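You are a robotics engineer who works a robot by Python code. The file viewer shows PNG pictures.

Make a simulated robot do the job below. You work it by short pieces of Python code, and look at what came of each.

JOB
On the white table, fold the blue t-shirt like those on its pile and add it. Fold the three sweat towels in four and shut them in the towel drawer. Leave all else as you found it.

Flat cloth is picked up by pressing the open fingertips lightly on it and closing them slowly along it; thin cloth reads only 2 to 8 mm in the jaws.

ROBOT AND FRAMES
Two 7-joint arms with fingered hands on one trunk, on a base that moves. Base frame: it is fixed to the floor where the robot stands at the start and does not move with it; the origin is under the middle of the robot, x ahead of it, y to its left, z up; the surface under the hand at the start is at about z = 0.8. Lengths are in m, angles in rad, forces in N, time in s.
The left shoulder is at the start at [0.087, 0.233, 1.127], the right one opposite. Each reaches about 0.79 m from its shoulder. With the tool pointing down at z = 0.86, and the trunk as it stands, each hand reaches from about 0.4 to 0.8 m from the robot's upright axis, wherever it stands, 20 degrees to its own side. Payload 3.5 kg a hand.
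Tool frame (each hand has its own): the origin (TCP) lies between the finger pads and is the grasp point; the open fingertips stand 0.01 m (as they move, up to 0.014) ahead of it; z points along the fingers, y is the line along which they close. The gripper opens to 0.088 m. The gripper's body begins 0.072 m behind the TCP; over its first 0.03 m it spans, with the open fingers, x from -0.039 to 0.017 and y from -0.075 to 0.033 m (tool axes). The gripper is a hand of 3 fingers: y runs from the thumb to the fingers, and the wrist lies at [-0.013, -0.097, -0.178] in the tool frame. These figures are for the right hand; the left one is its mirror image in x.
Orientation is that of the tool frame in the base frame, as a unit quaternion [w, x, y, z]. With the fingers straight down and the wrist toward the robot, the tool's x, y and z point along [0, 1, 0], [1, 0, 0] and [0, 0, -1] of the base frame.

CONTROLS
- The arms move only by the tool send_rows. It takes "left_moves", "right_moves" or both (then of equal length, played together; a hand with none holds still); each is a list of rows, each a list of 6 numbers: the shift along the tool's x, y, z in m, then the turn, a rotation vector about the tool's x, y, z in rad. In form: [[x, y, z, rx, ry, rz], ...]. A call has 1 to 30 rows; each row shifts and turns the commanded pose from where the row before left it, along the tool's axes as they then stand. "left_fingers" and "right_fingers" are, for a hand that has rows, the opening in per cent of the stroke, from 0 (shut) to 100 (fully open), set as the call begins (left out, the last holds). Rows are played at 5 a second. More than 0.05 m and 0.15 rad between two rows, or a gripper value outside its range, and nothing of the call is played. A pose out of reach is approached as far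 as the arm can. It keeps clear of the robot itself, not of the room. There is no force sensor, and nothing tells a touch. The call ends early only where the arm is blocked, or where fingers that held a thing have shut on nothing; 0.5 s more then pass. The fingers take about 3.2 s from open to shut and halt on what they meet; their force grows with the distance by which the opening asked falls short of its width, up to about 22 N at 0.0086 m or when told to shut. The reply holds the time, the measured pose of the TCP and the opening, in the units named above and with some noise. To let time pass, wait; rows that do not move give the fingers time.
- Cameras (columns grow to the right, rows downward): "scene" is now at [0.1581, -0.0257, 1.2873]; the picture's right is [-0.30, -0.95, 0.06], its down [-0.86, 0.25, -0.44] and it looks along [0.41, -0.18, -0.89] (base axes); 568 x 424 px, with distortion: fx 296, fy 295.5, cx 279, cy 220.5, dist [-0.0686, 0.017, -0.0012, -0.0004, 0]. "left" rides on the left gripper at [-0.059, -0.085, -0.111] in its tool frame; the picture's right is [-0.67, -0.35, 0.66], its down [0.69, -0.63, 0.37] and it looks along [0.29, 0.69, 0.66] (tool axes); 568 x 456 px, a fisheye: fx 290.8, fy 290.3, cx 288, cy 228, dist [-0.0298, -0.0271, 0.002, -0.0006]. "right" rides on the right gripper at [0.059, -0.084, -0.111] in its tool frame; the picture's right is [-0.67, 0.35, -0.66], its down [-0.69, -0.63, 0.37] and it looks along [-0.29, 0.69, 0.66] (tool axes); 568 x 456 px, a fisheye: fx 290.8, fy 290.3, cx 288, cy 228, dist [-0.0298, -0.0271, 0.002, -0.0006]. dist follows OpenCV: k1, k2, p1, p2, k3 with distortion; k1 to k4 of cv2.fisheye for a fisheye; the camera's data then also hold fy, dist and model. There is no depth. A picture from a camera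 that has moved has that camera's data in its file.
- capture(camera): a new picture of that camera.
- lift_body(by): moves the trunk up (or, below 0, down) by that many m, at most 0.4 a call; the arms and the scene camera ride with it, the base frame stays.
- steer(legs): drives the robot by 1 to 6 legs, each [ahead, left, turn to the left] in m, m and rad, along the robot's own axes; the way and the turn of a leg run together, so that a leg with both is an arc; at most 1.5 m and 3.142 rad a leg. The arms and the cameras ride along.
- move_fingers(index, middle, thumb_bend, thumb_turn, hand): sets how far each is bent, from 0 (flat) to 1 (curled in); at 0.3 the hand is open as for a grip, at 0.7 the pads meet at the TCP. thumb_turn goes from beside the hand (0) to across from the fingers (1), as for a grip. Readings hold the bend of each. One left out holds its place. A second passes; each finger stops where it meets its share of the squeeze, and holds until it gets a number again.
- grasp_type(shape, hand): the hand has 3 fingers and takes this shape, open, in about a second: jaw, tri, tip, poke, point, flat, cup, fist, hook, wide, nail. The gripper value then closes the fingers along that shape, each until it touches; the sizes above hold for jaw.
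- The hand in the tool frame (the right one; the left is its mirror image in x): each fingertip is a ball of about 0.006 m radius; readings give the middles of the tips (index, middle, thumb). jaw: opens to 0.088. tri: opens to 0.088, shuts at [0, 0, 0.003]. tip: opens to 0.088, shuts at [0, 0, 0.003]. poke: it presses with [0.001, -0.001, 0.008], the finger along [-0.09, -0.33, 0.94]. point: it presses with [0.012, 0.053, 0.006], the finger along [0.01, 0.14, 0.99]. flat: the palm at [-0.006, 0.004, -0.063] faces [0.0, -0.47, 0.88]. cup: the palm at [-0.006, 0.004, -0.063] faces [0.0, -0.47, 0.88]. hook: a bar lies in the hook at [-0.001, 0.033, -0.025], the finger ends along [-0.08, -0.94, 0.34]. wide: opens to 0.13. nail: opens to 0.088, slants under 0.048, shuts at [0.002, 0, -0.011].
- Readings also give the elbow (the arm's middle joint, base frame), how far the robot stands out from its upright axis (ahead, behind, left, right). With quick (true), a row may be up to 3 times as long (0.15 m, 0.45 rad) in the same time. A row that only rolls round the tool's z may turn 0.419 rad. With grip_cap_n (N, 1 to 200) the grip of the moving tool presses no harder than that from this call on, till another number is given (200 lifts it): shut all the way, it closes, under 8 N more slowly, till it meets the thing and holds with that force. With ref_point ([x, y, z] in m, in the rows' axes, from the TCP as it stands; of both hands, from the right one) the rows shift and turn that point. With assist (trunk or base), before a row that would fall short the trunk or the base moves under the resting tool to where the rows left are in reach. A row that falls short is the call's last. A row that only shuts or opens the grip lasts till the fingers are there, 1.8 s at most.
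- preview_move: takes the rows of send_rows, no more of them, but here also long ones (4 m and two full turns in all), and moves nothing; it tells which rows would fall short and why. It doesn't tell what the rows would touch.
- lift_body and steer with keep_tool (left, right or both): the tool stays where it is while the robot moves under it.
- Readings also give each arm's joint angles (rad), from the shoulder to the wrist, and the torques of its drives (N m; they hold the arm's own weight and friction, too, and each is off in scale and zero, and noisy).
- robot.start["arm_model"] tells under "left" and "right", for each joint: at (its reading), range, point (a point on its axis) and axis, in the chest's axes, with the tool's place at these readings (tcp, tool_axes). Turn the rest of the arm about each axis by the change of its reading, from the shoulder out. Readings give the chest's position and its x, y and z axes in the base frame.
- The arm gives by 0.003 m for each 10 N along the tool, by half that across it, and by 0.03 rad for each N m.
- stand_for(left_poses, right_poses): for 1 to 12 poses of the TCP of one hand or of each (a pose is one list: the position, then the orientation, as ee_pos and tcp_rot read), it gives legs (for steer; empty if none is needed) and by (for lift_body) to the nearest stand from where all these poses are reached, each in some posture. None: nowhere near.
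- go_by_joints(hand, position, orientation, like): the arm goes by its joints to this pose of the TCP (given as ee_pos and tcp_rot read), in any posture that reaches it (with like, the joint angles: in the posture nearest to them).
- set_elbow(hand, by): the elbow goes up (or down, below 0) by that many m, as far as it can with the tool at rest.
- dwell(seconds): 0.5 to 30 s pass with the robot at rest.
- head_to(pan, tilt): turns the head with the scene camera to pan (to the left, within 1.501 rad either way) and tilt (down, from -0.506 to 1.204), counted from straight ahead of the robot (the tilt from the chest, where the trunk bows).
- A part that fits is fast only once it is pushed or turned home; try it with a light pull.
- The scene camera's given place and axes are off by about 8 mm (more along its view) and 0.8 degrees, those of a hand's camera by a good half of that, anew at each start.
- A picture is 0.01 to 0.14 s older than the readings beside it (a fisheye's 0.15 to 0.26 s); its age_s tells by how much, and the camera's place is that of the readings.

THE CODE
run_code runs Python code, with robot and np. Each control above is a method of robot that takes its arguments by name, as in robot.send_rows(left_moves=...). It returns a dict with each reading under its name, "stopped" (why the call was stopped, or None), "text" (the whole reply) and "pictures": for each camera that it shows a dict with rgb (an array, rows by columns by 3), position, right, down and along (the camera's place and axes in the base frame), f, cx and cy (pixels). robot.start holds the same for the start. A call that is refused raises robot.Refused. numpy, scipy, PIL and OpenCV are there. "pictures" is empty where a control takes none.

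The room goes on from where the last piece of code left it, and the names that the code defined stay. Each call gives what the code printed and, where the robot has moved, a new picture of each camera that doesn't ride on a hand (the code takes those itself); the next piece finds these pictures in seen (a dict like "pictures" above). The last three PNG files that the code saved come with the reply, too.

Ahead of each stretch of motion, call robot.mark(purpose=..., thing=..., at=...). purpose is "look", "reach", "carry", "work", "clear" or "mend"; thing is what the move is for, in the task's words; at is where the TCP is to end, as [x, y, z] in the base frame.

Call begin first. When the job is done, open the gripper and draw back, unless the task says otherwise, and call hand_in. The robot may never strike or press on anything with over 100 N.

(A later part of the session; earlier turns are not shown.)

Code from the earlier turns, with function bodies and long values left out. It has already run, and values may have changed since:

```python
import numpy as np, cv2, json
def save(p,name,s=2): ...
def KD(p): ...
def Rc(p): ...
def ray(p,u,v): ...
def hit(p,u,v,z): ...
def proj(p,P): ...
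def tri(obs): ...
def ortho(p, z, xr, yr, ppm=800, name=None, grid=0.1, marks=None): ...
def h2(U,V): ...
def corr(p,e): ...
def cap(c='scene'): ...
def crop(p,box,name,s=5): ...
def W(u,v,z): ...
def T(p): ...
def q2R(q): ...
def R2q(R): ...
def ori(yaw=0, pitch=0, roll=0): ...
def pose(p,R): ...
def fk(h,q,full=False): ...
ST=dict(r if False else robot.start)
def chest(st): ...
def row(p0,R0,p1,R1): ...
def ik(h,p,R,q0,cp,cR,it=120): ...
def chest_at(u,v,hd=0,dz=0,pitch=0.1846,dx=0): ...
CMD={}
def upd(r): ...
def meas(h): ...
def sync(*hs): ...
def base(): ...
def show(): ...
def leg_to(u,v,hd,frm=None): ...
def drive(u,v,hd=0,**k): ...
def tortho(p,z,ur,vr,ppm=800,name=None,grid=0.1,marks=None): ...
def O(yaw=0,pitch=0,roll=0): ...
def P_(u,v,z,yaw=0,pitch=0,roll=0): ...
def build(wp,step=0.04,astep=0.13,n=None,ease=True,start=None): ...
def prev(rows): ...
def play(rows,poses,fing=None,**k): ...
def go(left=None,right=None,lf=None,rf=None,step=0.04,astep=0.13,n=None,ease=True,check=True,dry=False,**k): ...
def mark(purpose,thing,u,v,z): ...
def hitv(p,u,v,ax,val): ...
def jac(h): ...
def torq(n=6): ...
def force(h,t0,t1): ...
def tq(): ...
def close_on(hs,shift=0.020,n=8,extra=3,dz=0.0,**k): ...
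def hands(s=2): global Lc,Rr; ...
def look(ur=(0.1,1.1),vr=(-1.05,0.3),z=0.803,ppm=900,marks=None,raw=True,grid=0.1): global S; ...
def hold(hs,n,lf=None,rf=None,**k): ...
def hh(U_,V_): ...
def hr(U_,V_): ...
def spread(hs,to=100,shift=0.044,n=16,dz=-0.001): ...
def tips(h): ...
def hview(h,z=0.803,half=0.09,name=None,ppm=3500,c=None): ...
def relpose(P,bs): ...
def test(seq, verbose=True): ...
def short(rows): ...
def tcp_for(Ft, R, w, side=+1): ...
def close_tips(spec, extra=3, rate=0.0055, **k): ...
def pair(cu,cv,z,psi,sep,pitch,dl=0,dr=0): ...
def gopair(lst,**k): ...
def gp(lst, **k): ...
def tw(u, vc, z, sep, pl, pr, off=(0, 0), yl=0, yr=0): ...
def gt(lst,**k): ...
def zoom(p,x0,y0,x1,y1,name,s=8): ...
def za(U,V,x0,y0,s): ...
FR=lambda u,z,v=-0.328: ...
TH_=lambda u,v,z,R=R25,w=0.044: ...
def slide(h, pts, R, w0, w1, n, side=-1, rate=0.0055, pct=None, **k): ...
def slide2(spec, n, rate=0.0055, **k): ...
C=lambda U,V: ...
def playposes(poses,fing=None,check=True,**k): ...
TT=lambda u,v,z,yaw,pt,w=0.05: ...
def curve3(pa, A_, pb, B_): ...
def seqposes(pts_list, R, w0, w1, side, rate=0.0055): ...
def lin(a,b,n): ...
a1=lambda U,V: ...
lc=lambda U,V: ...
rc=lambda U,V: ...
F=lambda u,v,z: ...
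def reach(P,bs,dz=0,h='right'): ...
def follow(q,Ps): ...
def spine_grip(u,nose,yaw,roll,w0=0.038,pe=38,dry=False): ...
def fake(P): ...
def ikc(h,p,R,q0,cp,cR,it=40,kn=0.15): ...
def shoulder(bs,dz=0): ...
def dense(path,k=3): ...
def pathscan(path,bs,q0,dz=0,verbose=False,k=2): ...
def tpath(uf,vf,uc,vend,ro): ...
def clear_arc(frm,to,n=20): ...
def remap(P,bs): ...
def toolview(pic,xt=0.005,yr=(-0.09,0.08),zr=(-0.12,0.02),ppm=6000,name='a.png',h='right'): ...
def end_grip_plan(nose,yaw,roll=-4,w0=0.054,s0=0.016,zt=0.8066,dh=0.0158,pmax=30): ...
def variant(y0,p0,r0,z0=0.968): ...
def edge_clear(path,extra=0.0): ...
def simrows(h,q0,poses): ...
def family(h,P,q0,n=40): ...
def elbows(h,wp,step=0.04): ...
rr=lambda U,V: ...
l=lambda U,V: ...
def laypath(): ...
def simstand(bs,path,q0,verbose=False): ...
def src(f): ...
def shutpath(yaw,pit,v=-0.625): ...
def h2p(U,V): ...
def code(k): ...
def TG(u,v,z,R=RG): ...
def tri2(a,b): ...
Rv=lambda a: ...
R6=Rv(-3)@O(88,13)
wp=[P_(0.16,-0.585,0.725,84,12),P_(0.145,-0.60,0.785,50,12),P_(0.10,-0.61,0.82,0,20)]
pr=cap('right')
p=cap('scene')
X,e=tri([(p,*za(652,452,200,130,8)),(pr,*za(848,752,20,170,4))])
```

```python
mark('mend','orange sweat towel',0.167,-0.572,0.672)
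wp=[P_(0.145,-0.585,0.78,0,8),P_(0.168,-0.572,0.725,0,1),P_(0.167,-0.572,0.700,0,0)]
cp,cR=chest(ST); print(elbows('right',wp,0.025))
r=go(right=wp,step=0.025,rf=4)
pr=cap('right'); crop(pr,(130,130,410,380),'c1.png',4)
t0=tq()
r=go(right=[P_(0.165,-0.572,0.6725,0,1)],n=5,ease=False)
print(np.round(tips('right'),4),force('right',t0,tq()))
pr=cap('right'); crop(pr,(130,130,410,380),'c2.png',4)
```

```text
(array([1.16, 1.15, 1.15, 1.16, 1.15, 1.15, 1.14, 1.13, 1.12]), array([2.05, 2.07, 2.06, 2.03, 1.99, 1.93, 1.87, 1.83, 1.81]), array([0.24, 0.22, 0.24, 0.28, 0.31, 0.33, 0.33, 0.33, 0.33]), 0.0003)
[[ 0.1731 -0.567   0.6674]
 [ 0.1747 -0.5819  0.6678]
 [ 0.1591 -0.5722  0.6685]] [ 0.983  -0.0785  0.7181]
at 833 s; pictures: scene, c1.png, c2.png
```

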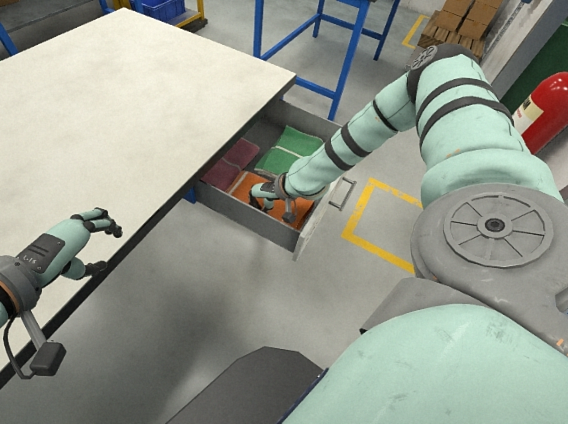

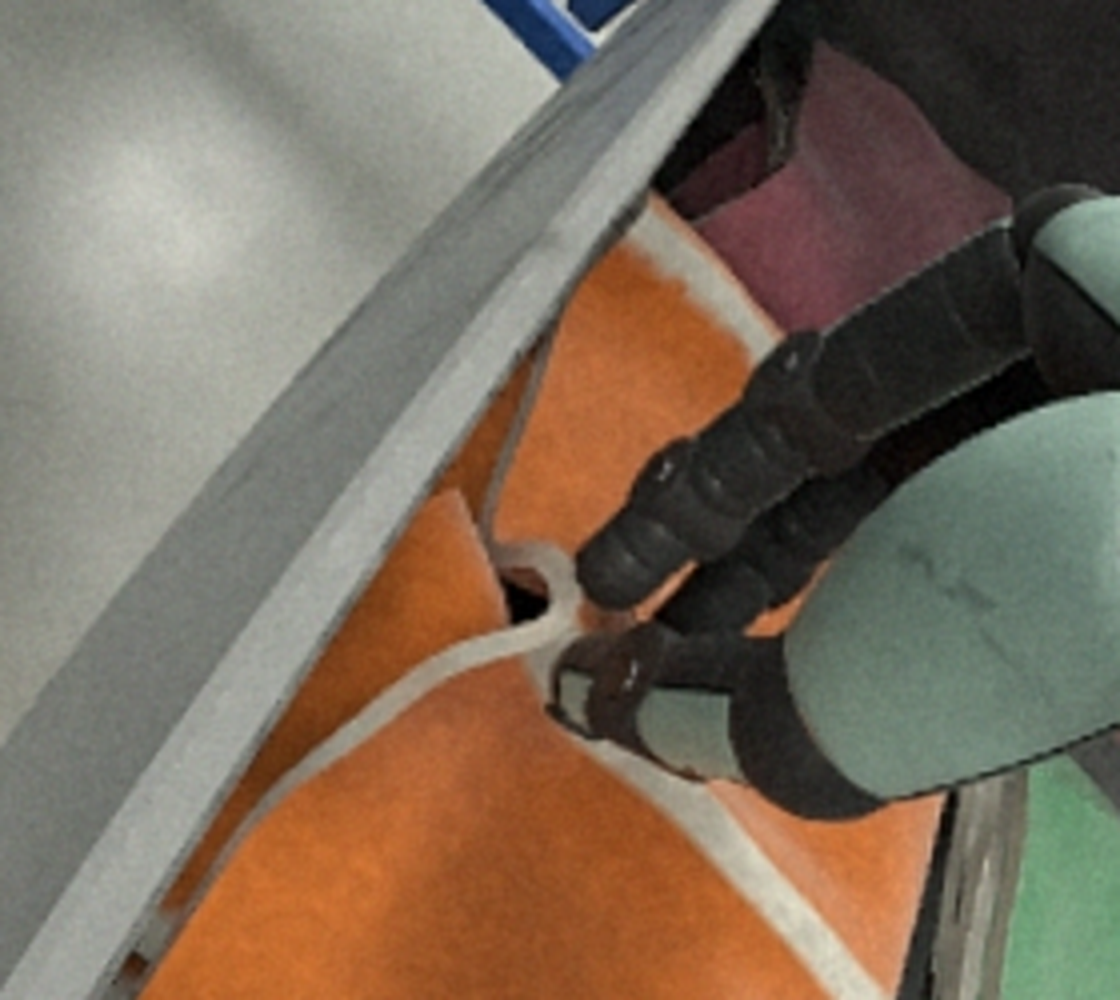

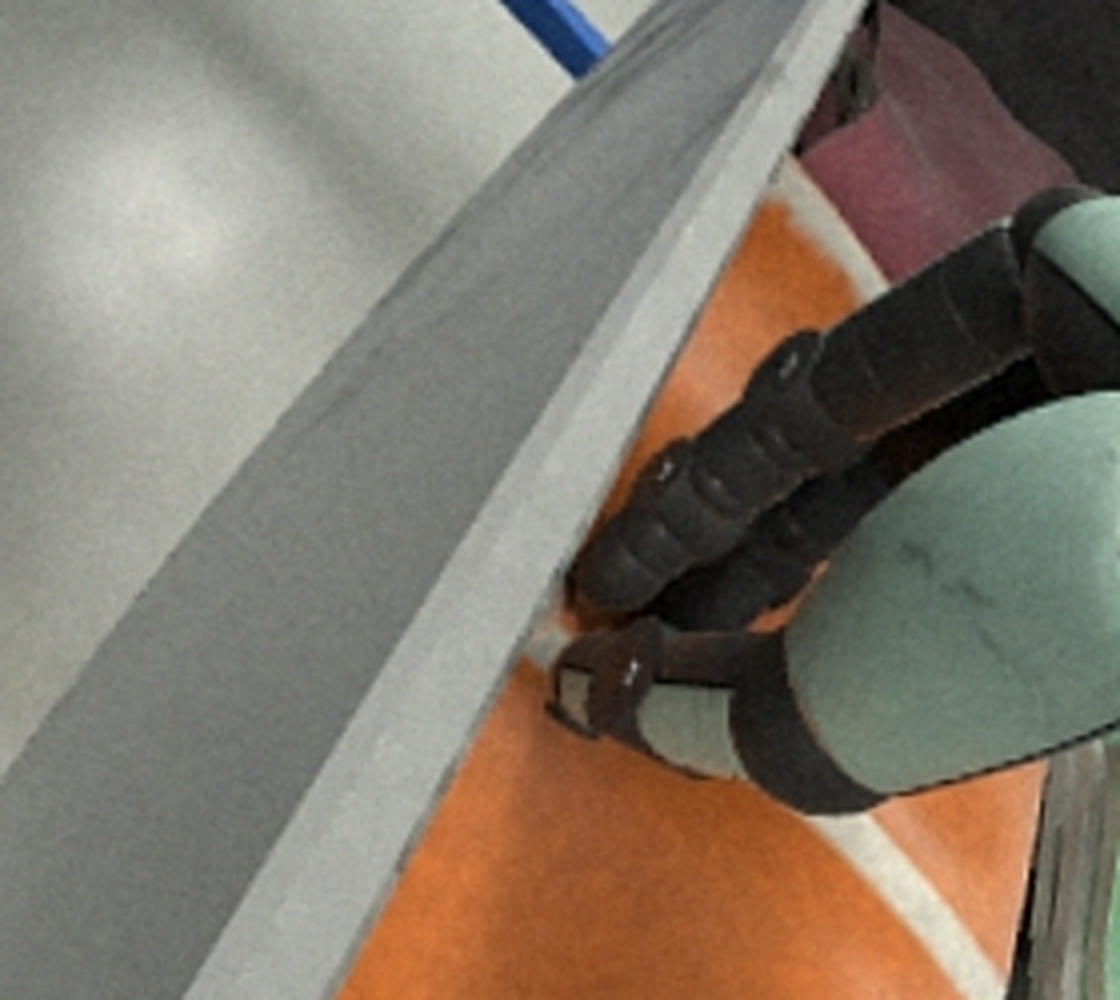

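```python
p=cap('scene'); crop(p,(200,130,330,250),'c1.png',8)
r=go(right=[P_(0.165,-0.572,0.6745,0,-1),P_(0.165,-0.572,0.675,0,-1.5)],n=12,ease=False,rf=80)
print(np.round(tips('right'),4),force('right',t0,tq()))
p=cap('scene'); crop(p,(200,130,330,250),'c3.png',8)
pr=cap('right'); save(pr,'r.png')
```

```text
[[ 0.2003 -0.5678  0.67  ]
 [ 0.2077 -0.5823  0.6697]
 [ 0.1304 -0.5728  0.672 ]] [-0.7296 -0.047   2.8049]
at 836 s; pictures: scene, c1.png, c3.png, r.png
```

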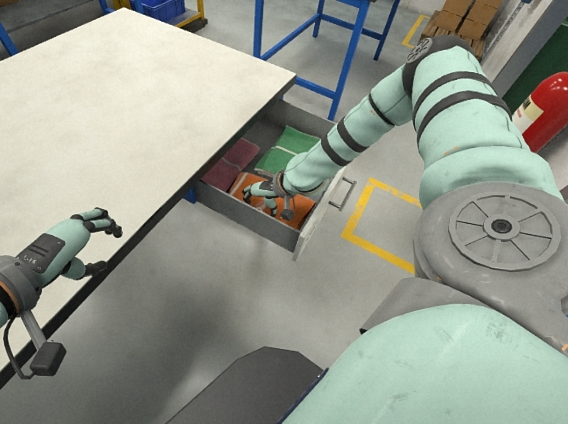

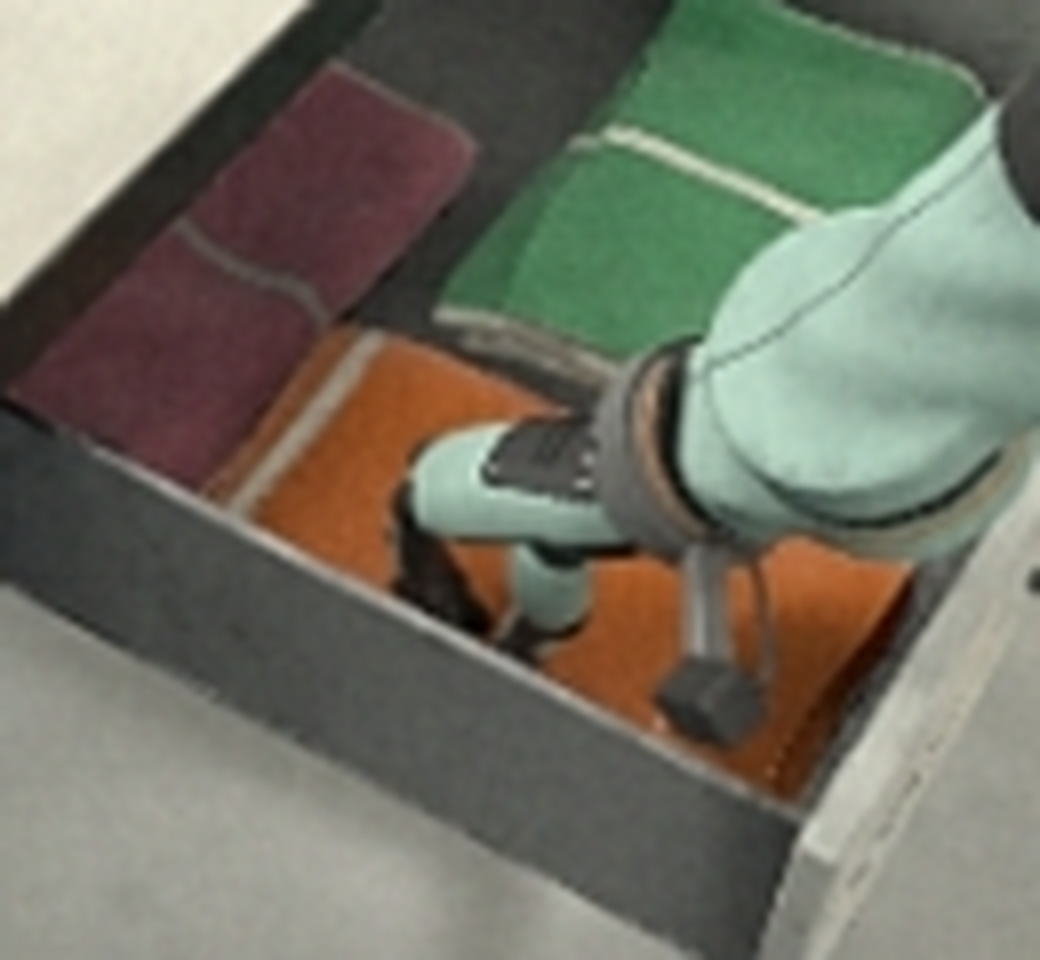

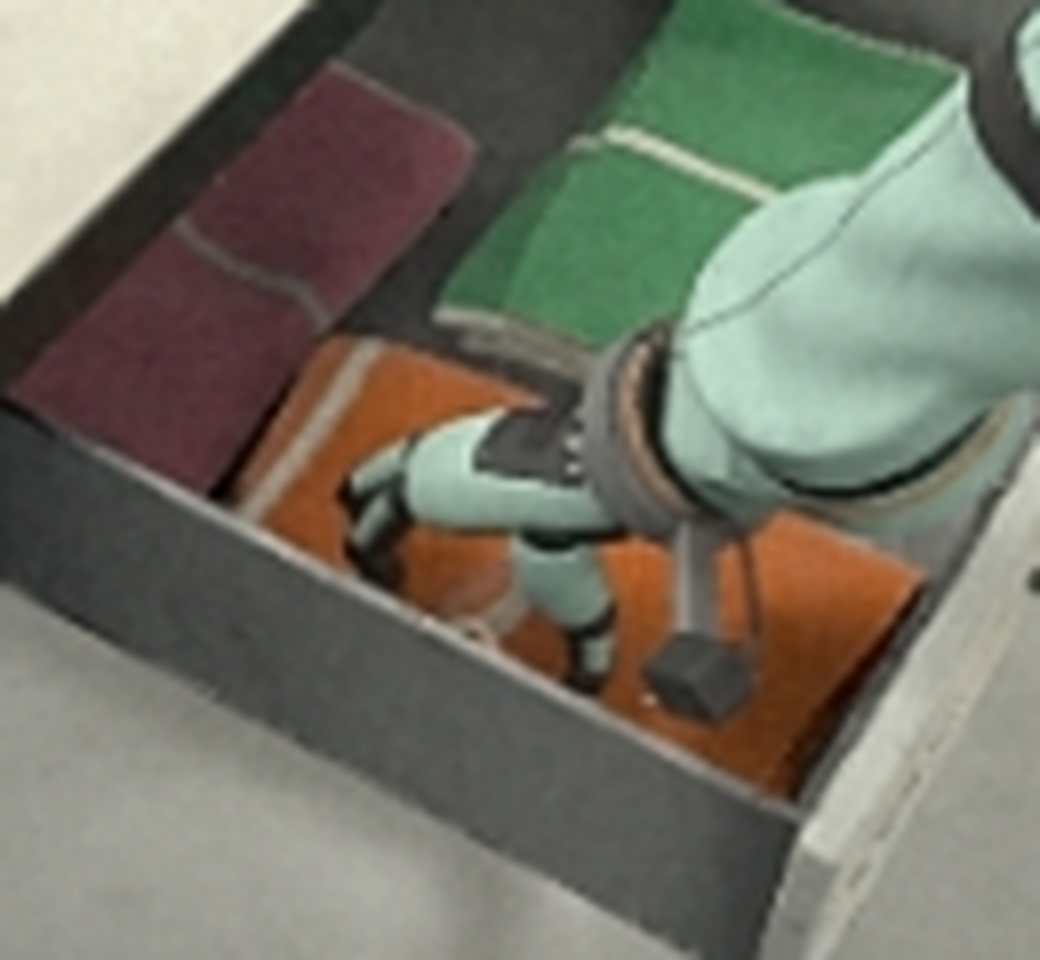

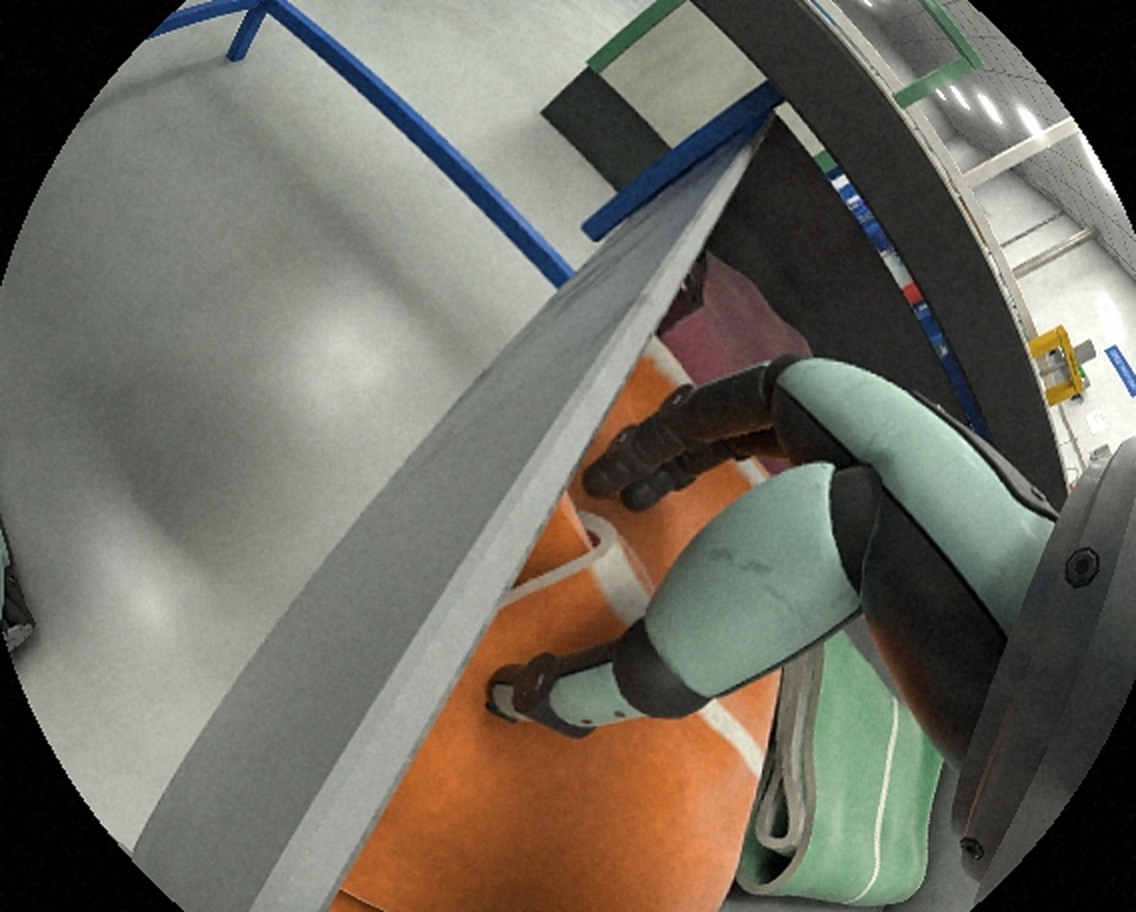

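```python
mark('mend','orange sweat towel',0.16,-0.574,0.670)
R0=O(0,0); VV=-0.574
F=[(0.205,VV,0.680),(0.207,VV,0.693),(0.209,VV,0.702),(0.211,VV,0.705)]+[(0.213,VV,0.705)]*5+[(0.213,VV,0.698),(0.213,VV,0.688),(0.213,VV,0.678),(0.213,VV,0.671),(0.213,VV,0.6685)]
PP=[tcp_for(f,R0,max(0.004,0.066-0.0055*(i+1)),+1) for i,f in enumerate(F)]
r=playposes({'right':PP},{'right':4})
print(np.round(tips('right'),4),force('right',t0,tq()))
p=cap('scene'); crop(p,(200,130,330,250),'c3.png',8)
pr=cap('right'); crop(pr,(130,130,410,400),'c2.png',4)
```

```text
STOPPED: stopped in row 5 (right hand): the held thing left the tool; the commanded pose is now the measured one
time: 836.7
left_ee_pos: [0.2945, -0.17, 0.9192]
left_tcp_rot: [0.21, 0.948, 0.234, 0.053]
left_gripper_width: 0.0334
left_shape: jaw
left_bend: [0.54, 0.54, 0.54, 1.0]
left_fingertips: [[-0.005, 0.0233, 0.0036], [0.011, 0.0233, 0.0031], [0.0, -0.0241, 0.0032]]
left_joint angles: [2.189, 0.764, -2.255, 2.283, 2.522, 0.794, -0.932]
left_joint torques: [12.82, 2.95, 3.35, 0.78, -0.31, 0.16, 0.08]
left_elbow: [0.241, 0.16, 1.266]
right_ee_pos: [0.3371, -0.5011, 0.7069]
right_tcp_rot: [-0.002, 0.602, 0.798, 0.0]
right_gripper_width: 0.0263
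right_shape: jaw
right_bend: [0.61, 0.52, 0.6, 1.0]
right_fingertips: [[0.0047, 0.0162, 0.0023], [-0.0088, 0.0248, 0.0045], [0.0003, -0.0175, 0.0026]]
right_joint angles: [1.482, 1.342, -2.22, 1.785, 2.737, 0.321, -1.063]
right_joint torques: [10.16, 4.49, 3.07, -0.39, -0.07, 0.06, -0.03]
right_elbow: [0.12, -0.615, 1.135]
right joints allow a turn about the tool's z of: [0.349, -4.189]
trunk travel left (down, up): [-0.195, 0.26]
robot x, y, heading: [-0.1172, -0.1219, -0.039]
stands out: [0.53, 0.25, 0.36, 0.56]
chest position: [-0.0931, -0.1256, 1.116]
chest axes: [[0.9827, -0.0387, -0.1813], [0.0396, 0.9992, 0.0011], [0.1811, -0.0082, 0.9834]]
head pan, tilt: [-0.75, 0.852]
stopped in row 5 (right hand): the held thing left the tool; the commanded pose is now the measured one
[[ 0.2023 -0.5699  0.7046]
 [ 0.2108 -0.5834  0.7023]
 [ 0.1686 -0.5742  0.7043]] [-3.2448 -0.3464  4.3282]
at 837 s; pictures: scene, c3.png, c2.png
```

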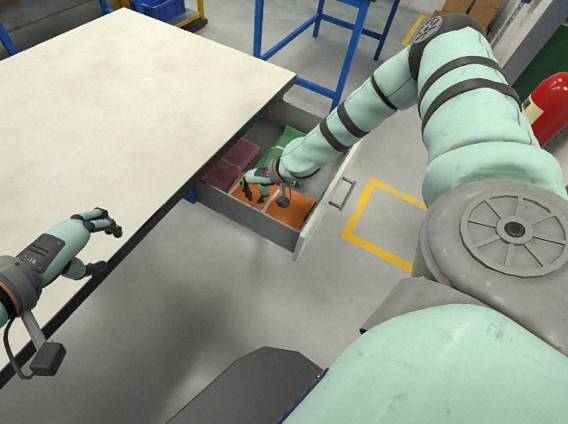

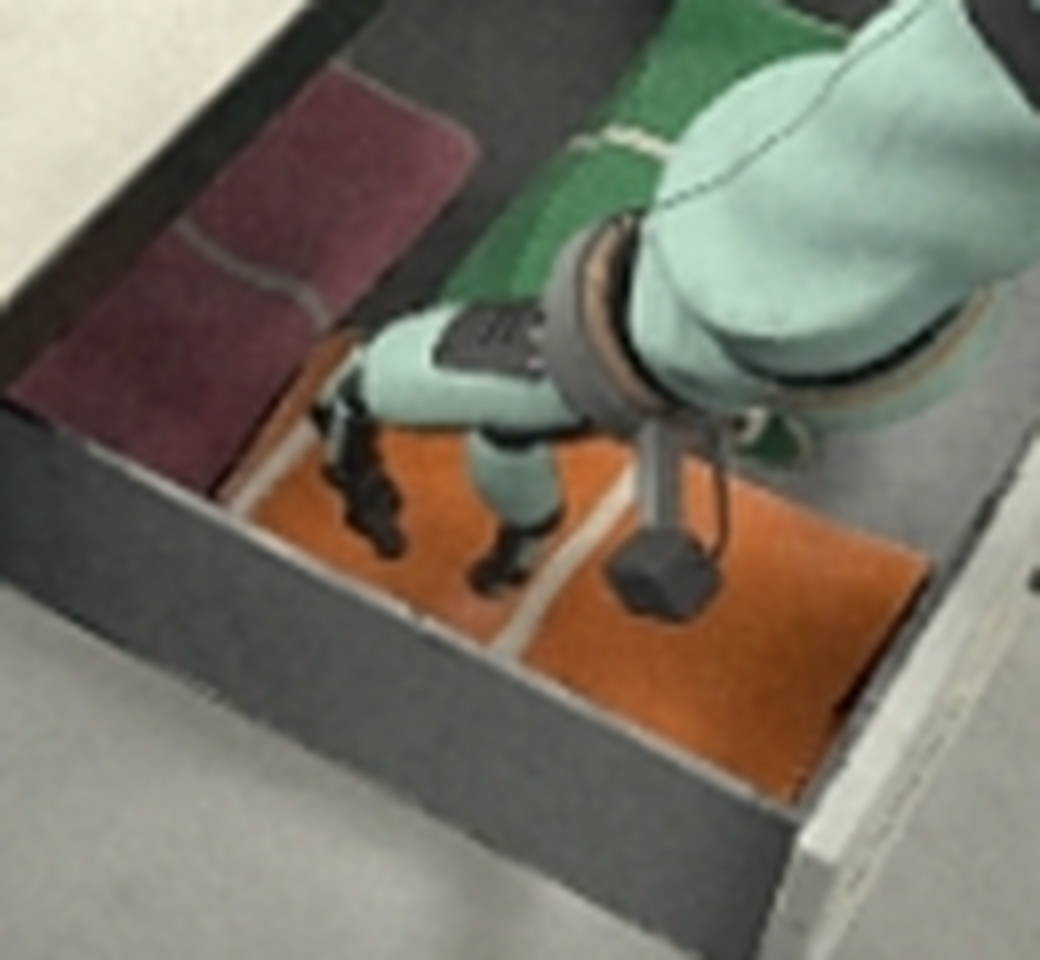

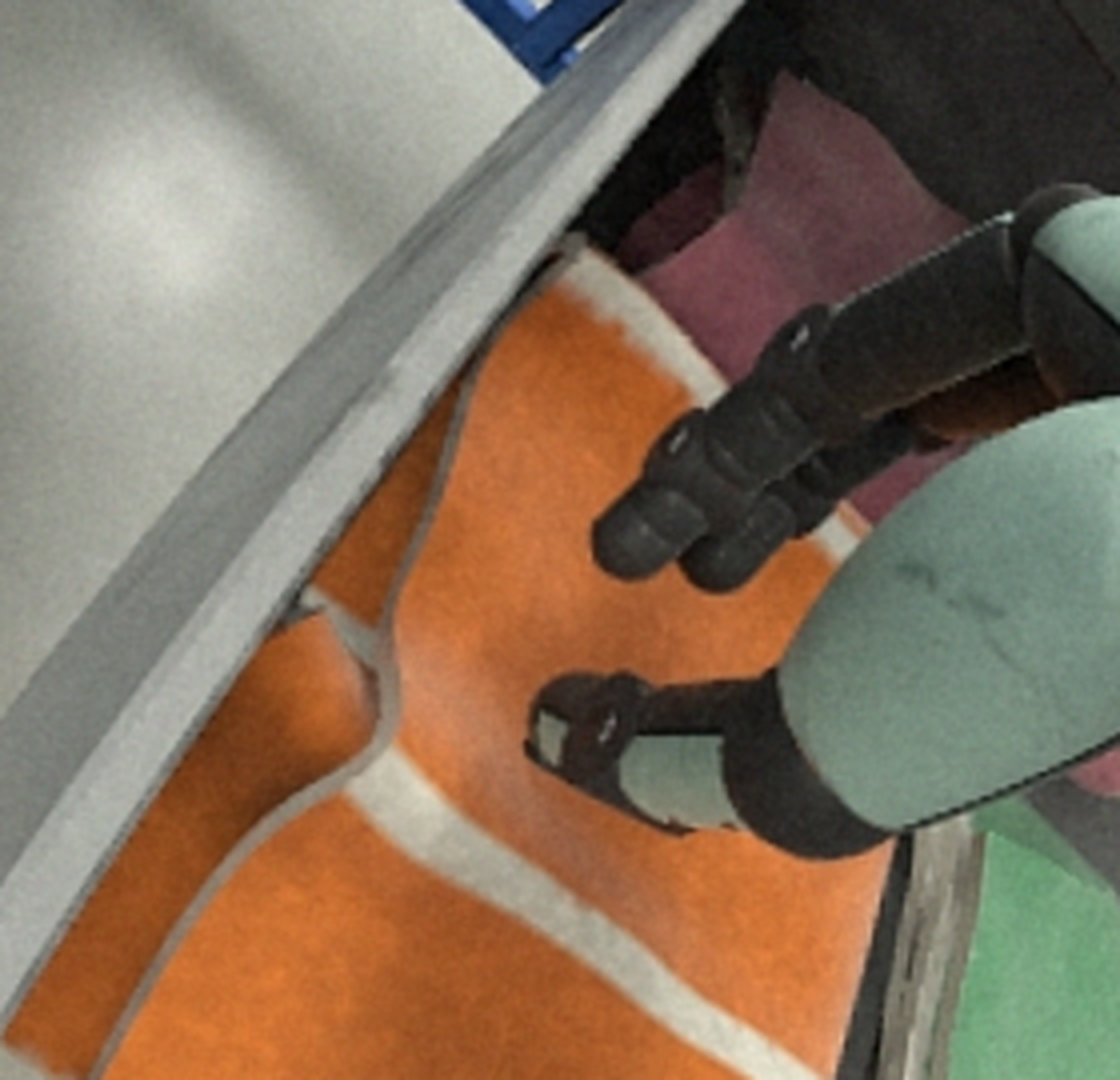

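```python
print(T(pr['position']))
E=[(100,1075),(150,970),(215,890),(280,820),(350,770),(388,720),(392,660),(400,590),(440,490),(470,380),(520,300),(565,250)]
for vv in(-0.553,-0.558): print(vv,[hitv(pr,*za(*e,130,130,4),1,vv)[[0,2]].round(3).tolist() for e in E])
for a,b in(((545,605),(560,900)),((590,540),(700,1000))):
    X,e=tri([(p,*za(*a,200,130,8)),(pr,*za(*b,130,130,4))]); print(T(X).round(3),np.round(e,4))
save(pr,'r.png'); tortho(p,0.665,(0.02,0.34),(-0.75,-0.52),3000,'o1.png',0.02)
```

```text
[ 0.1012 -0.515   0.8163]
-0.553 [[0.102, 0.69], [0.117, 0.686], [0.129, 0.691], [0.139, 0.698], [0.144, 0.709], [0.151, 0.711], [0.161, 0.702], [0.177, 0.689], [0.201, 0.679], [0.243, 0.652], [0.274, 0.646], [0.288, 0.652]]
-0.558 [[0.102, 0.673], [0.119, 0.668], [0.132, 0.674], [0.143, 0.682], [0.15, 0.695], [0.157, 0.697], [0.169, 0.687], [0.186, 0.673], [0.214, 0.66], [0.262, 0.631], [0.297, 0.624], [0.313, 0.631]]
[ 0.155 -0.594  0.685] [0.0034 0.0034]
[ 0.144 -0.6    0.716] [0.0017 0.0017]
at 837 s; pictures: r.png, o1.png
```

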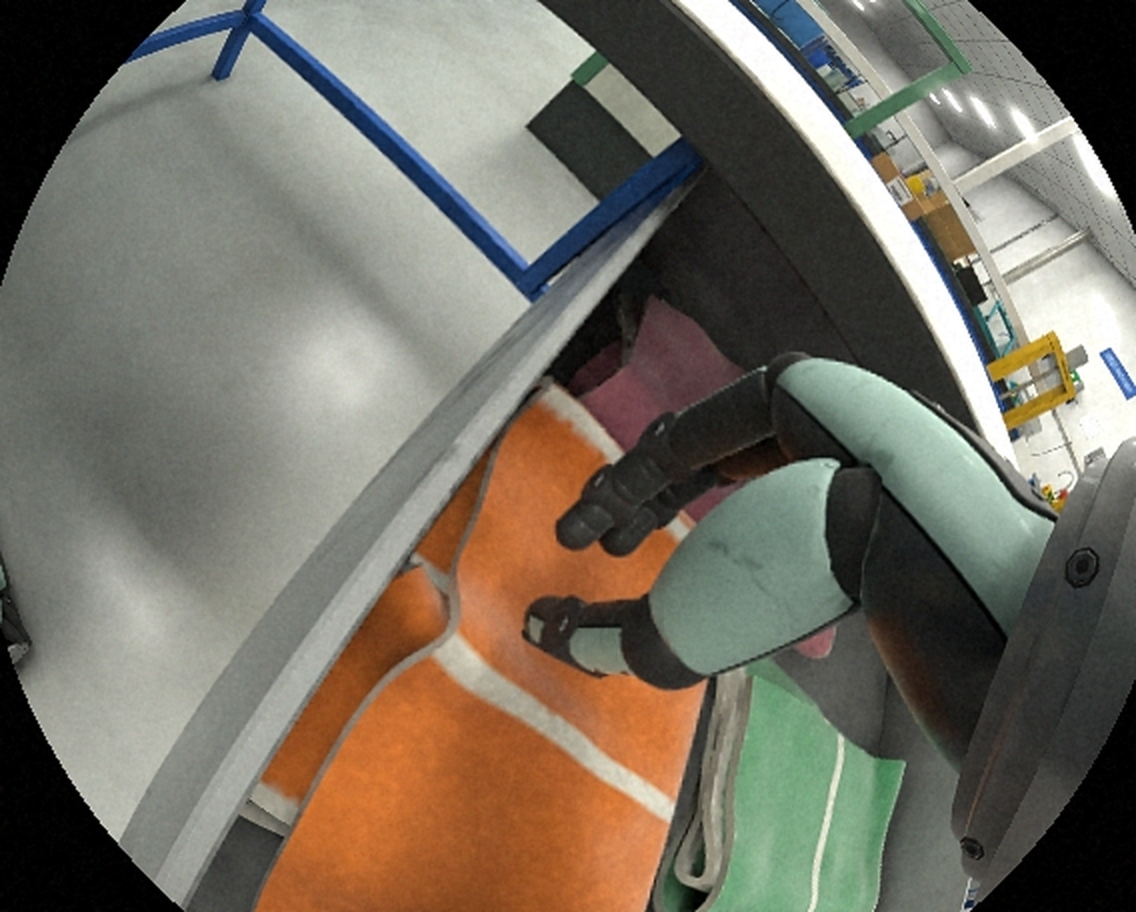

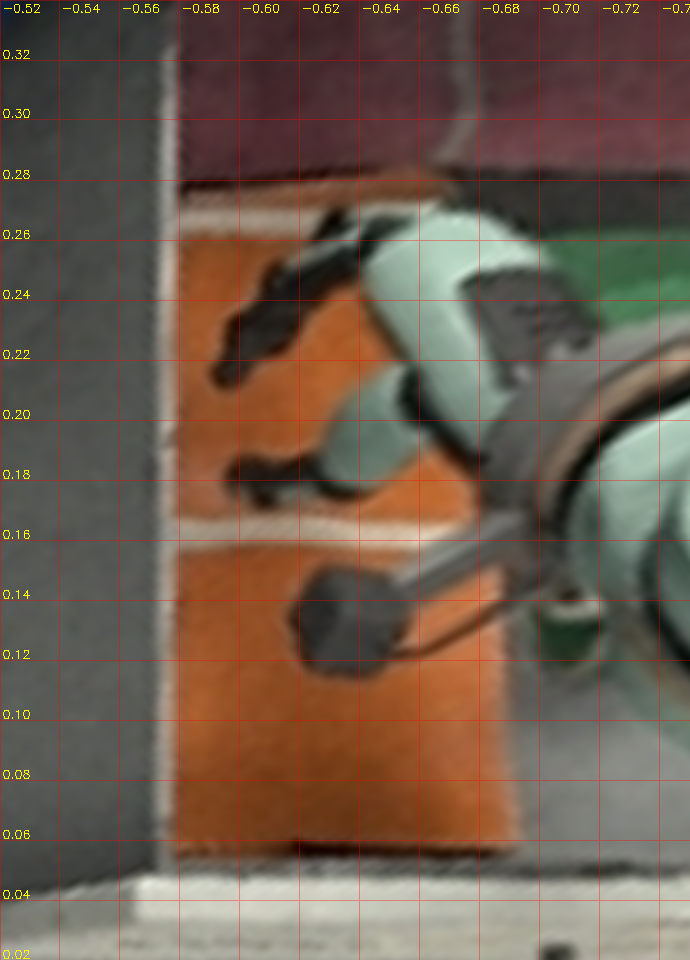

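```python
VV=-0.570
F=[(0.208,VV,0.701),(0.209,VV,0.695),(0.209,VV,0.687),(0.209,VV,0.678),(0.209,VV,0.672),(0.209,VV,0.6690)]
PP=[tcp_for(f,R0,max(0.005,0.026-0.0055*(i+1)),+1) for i,f in enumerate(F)]
t0=tq()
r=playposes({'right':PP},{'right':6})
print(np.round(tips('right'),4),force('right',t0,tq()))
if not r['stopped']:
    PP=[]
    for i in range(16):
        w=min(0.086,0.005+0.0055*(i+1)); pit=np.degrees(np.arcsin(min(0.002,0.0005*(i+1))/(w+0.012)))
        PP.append(tcp_for((0.209,VV,0.6690),O(0,pit),w,+1))
    r=playposes({'right':PP},{'right':98})
    print(np.round(tips('right'),4),force('right',t0,tq()))
p=cap('scene'); crop(p,(200,130,330,250),'c3.png',8)
pr=cap('right'); save(pr,'r.png')
```

```text
[[ 0.2094 -0.565   0.6701]
 [ 0.2103 -0.5785  0.6683]
 [ 0.1915 -0.57    0.6695]] [ 1.0059  0.6171 -1.1937]
[[ 0.2096 -0.5643  0.6704]
 [ 0.2101 -0.5783  0.6693]
 [ 0.1143 -0.57    0.6695]] [ 3.5569  0.2164 -3.3614]
at 843 s; pictures: scene, c3.png, r.png
```

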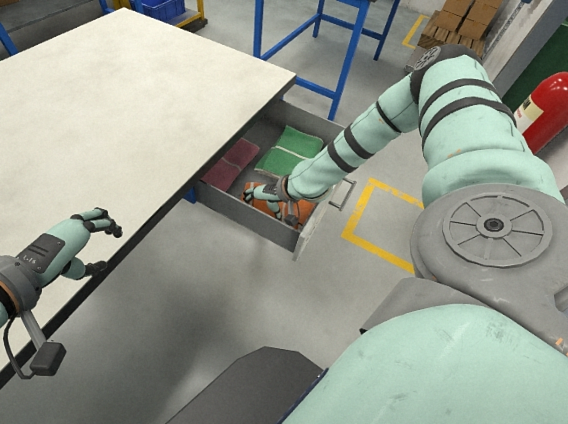

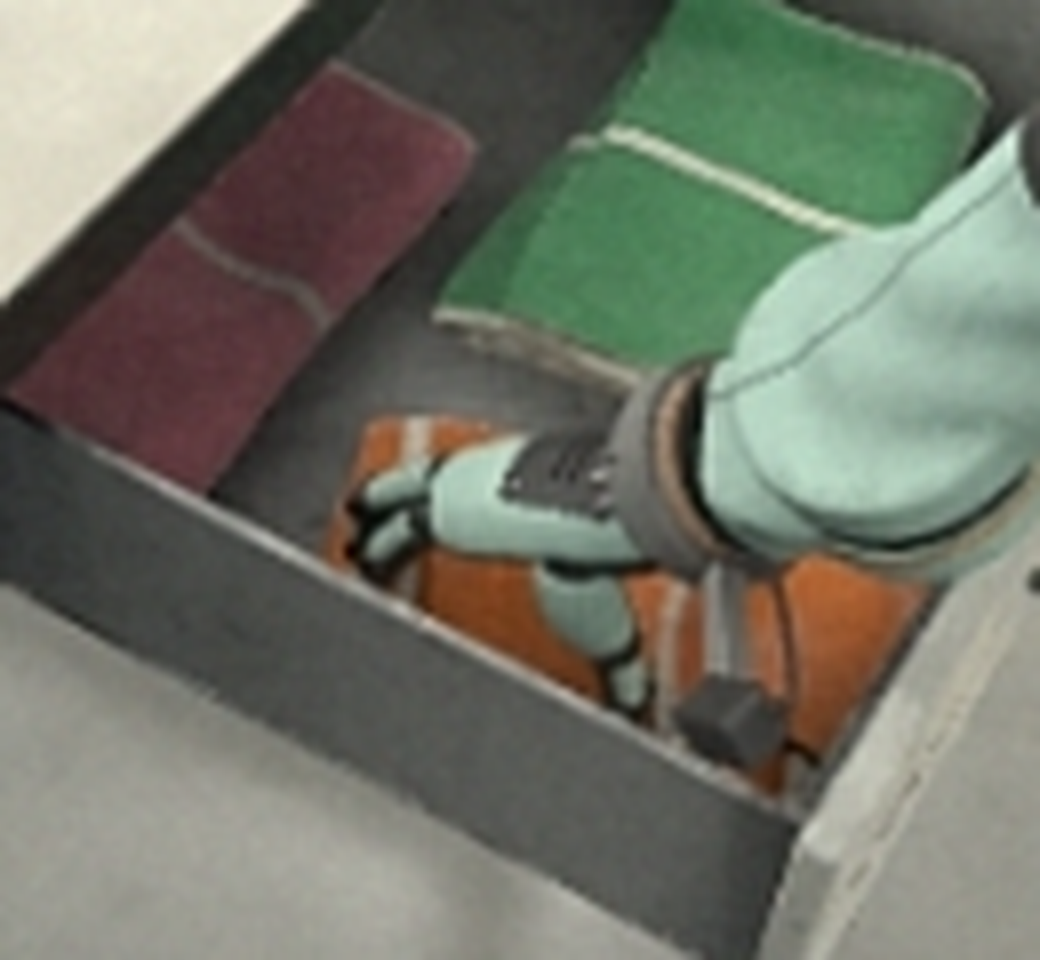

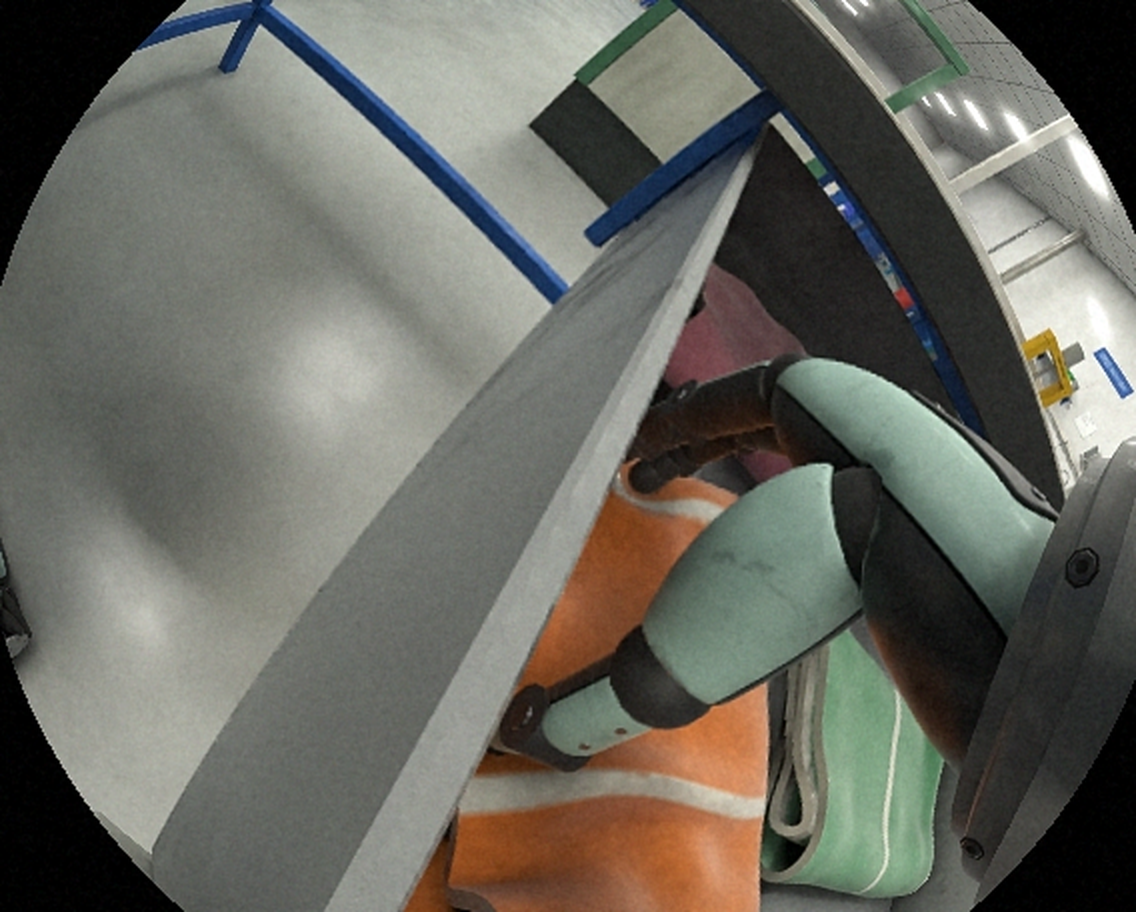

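```python
pl=cap('left'); crop(pl,(380,120,480,220),'c2.png',9)
tortho(p,0.668,(0.0,0.34),(-0.75,-0.52),3000,'o1.png',0.02)
tortho(pr,0.668,(0.0,0.34),(-0.75,-0.52),3000,'o2.png',0.02)
```

```text
at 845 s; pictures: c2.png, o1.png, o2.png
```

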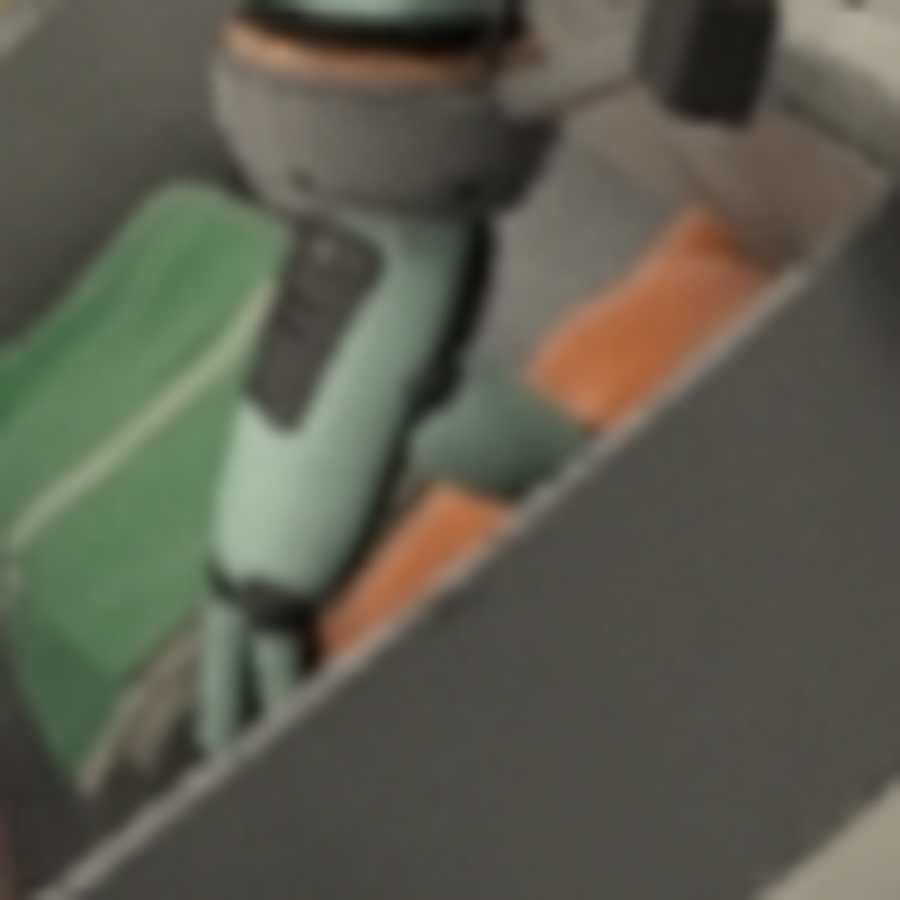

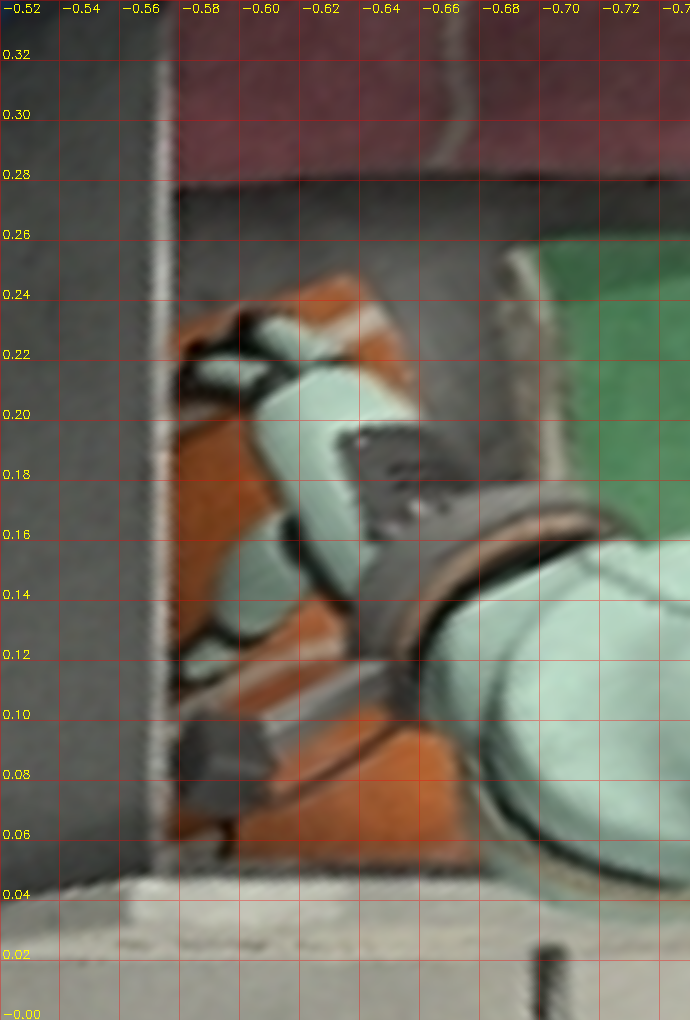

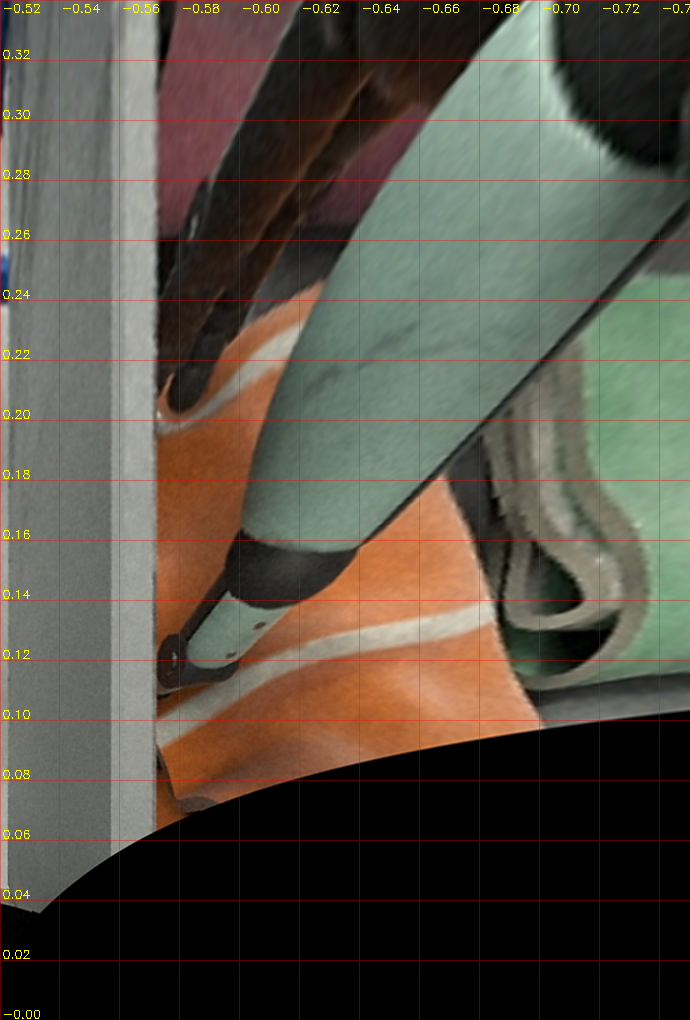

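```python
print(T(CMD['right'][0]))
mark('mend','orange sweat towel',0.23,-0.585,0.670)
wp=[P_(0.164,-0.571,0.6695,-1,1.5),P_(0.198,-0.575,0.6695,-9,1.5),P_(0.230,-0.583,0.6695,-18,1.5)]
print(edge_clear(wp,0.035))
cp,cR=chest(ST); print(elbows('right',wp,0.01))
t0=tq()
r=go(right=wp,step=0.009)
print(np.round(tips('right'),4),force('right',t0,tq()))
p=cap('scene'); crop(p,(200,130,330,250),'c3.png',8)
pr=cap('right'); save(pr,'r.png')
tortho(p,0.668,(0.0,0.34),(-0.75,-0.52),3000,'o1.png',0.02)
```

```text
[ 0.1599 -0.57    0.671 ]
[0.097 0.096 0.095 0.094 0.094 0.086 0.078 0.07  0.062 0.055 0.048 0.042 0.036]
(array([1.1 , 1.1 , 1.1 , 1.1 , 1.1 , 1.1 , 1.1 , 1.1 , 1.11, 1.11]), array([1.74, 1.73, 1.72, 1.7 , 1.69, 1.67, 1.65, 1.63, 1.6 , 1.59]), array([0.39, 0.41, 0.43, 0.45, 0.47, 0.49, 0.51, 0.53, 0.55, 0.55]), 0.0003)
[[ 0.2795 -0.5927  0.6699]
 [ 0.274  -0.6068  0.6693]
 [ 0.1877 -0.567   0.6683]] [-1.4554 -0.0969 -3.0472]
at 848 s; pictures: scene, c3.png, r.png, o1.png
```

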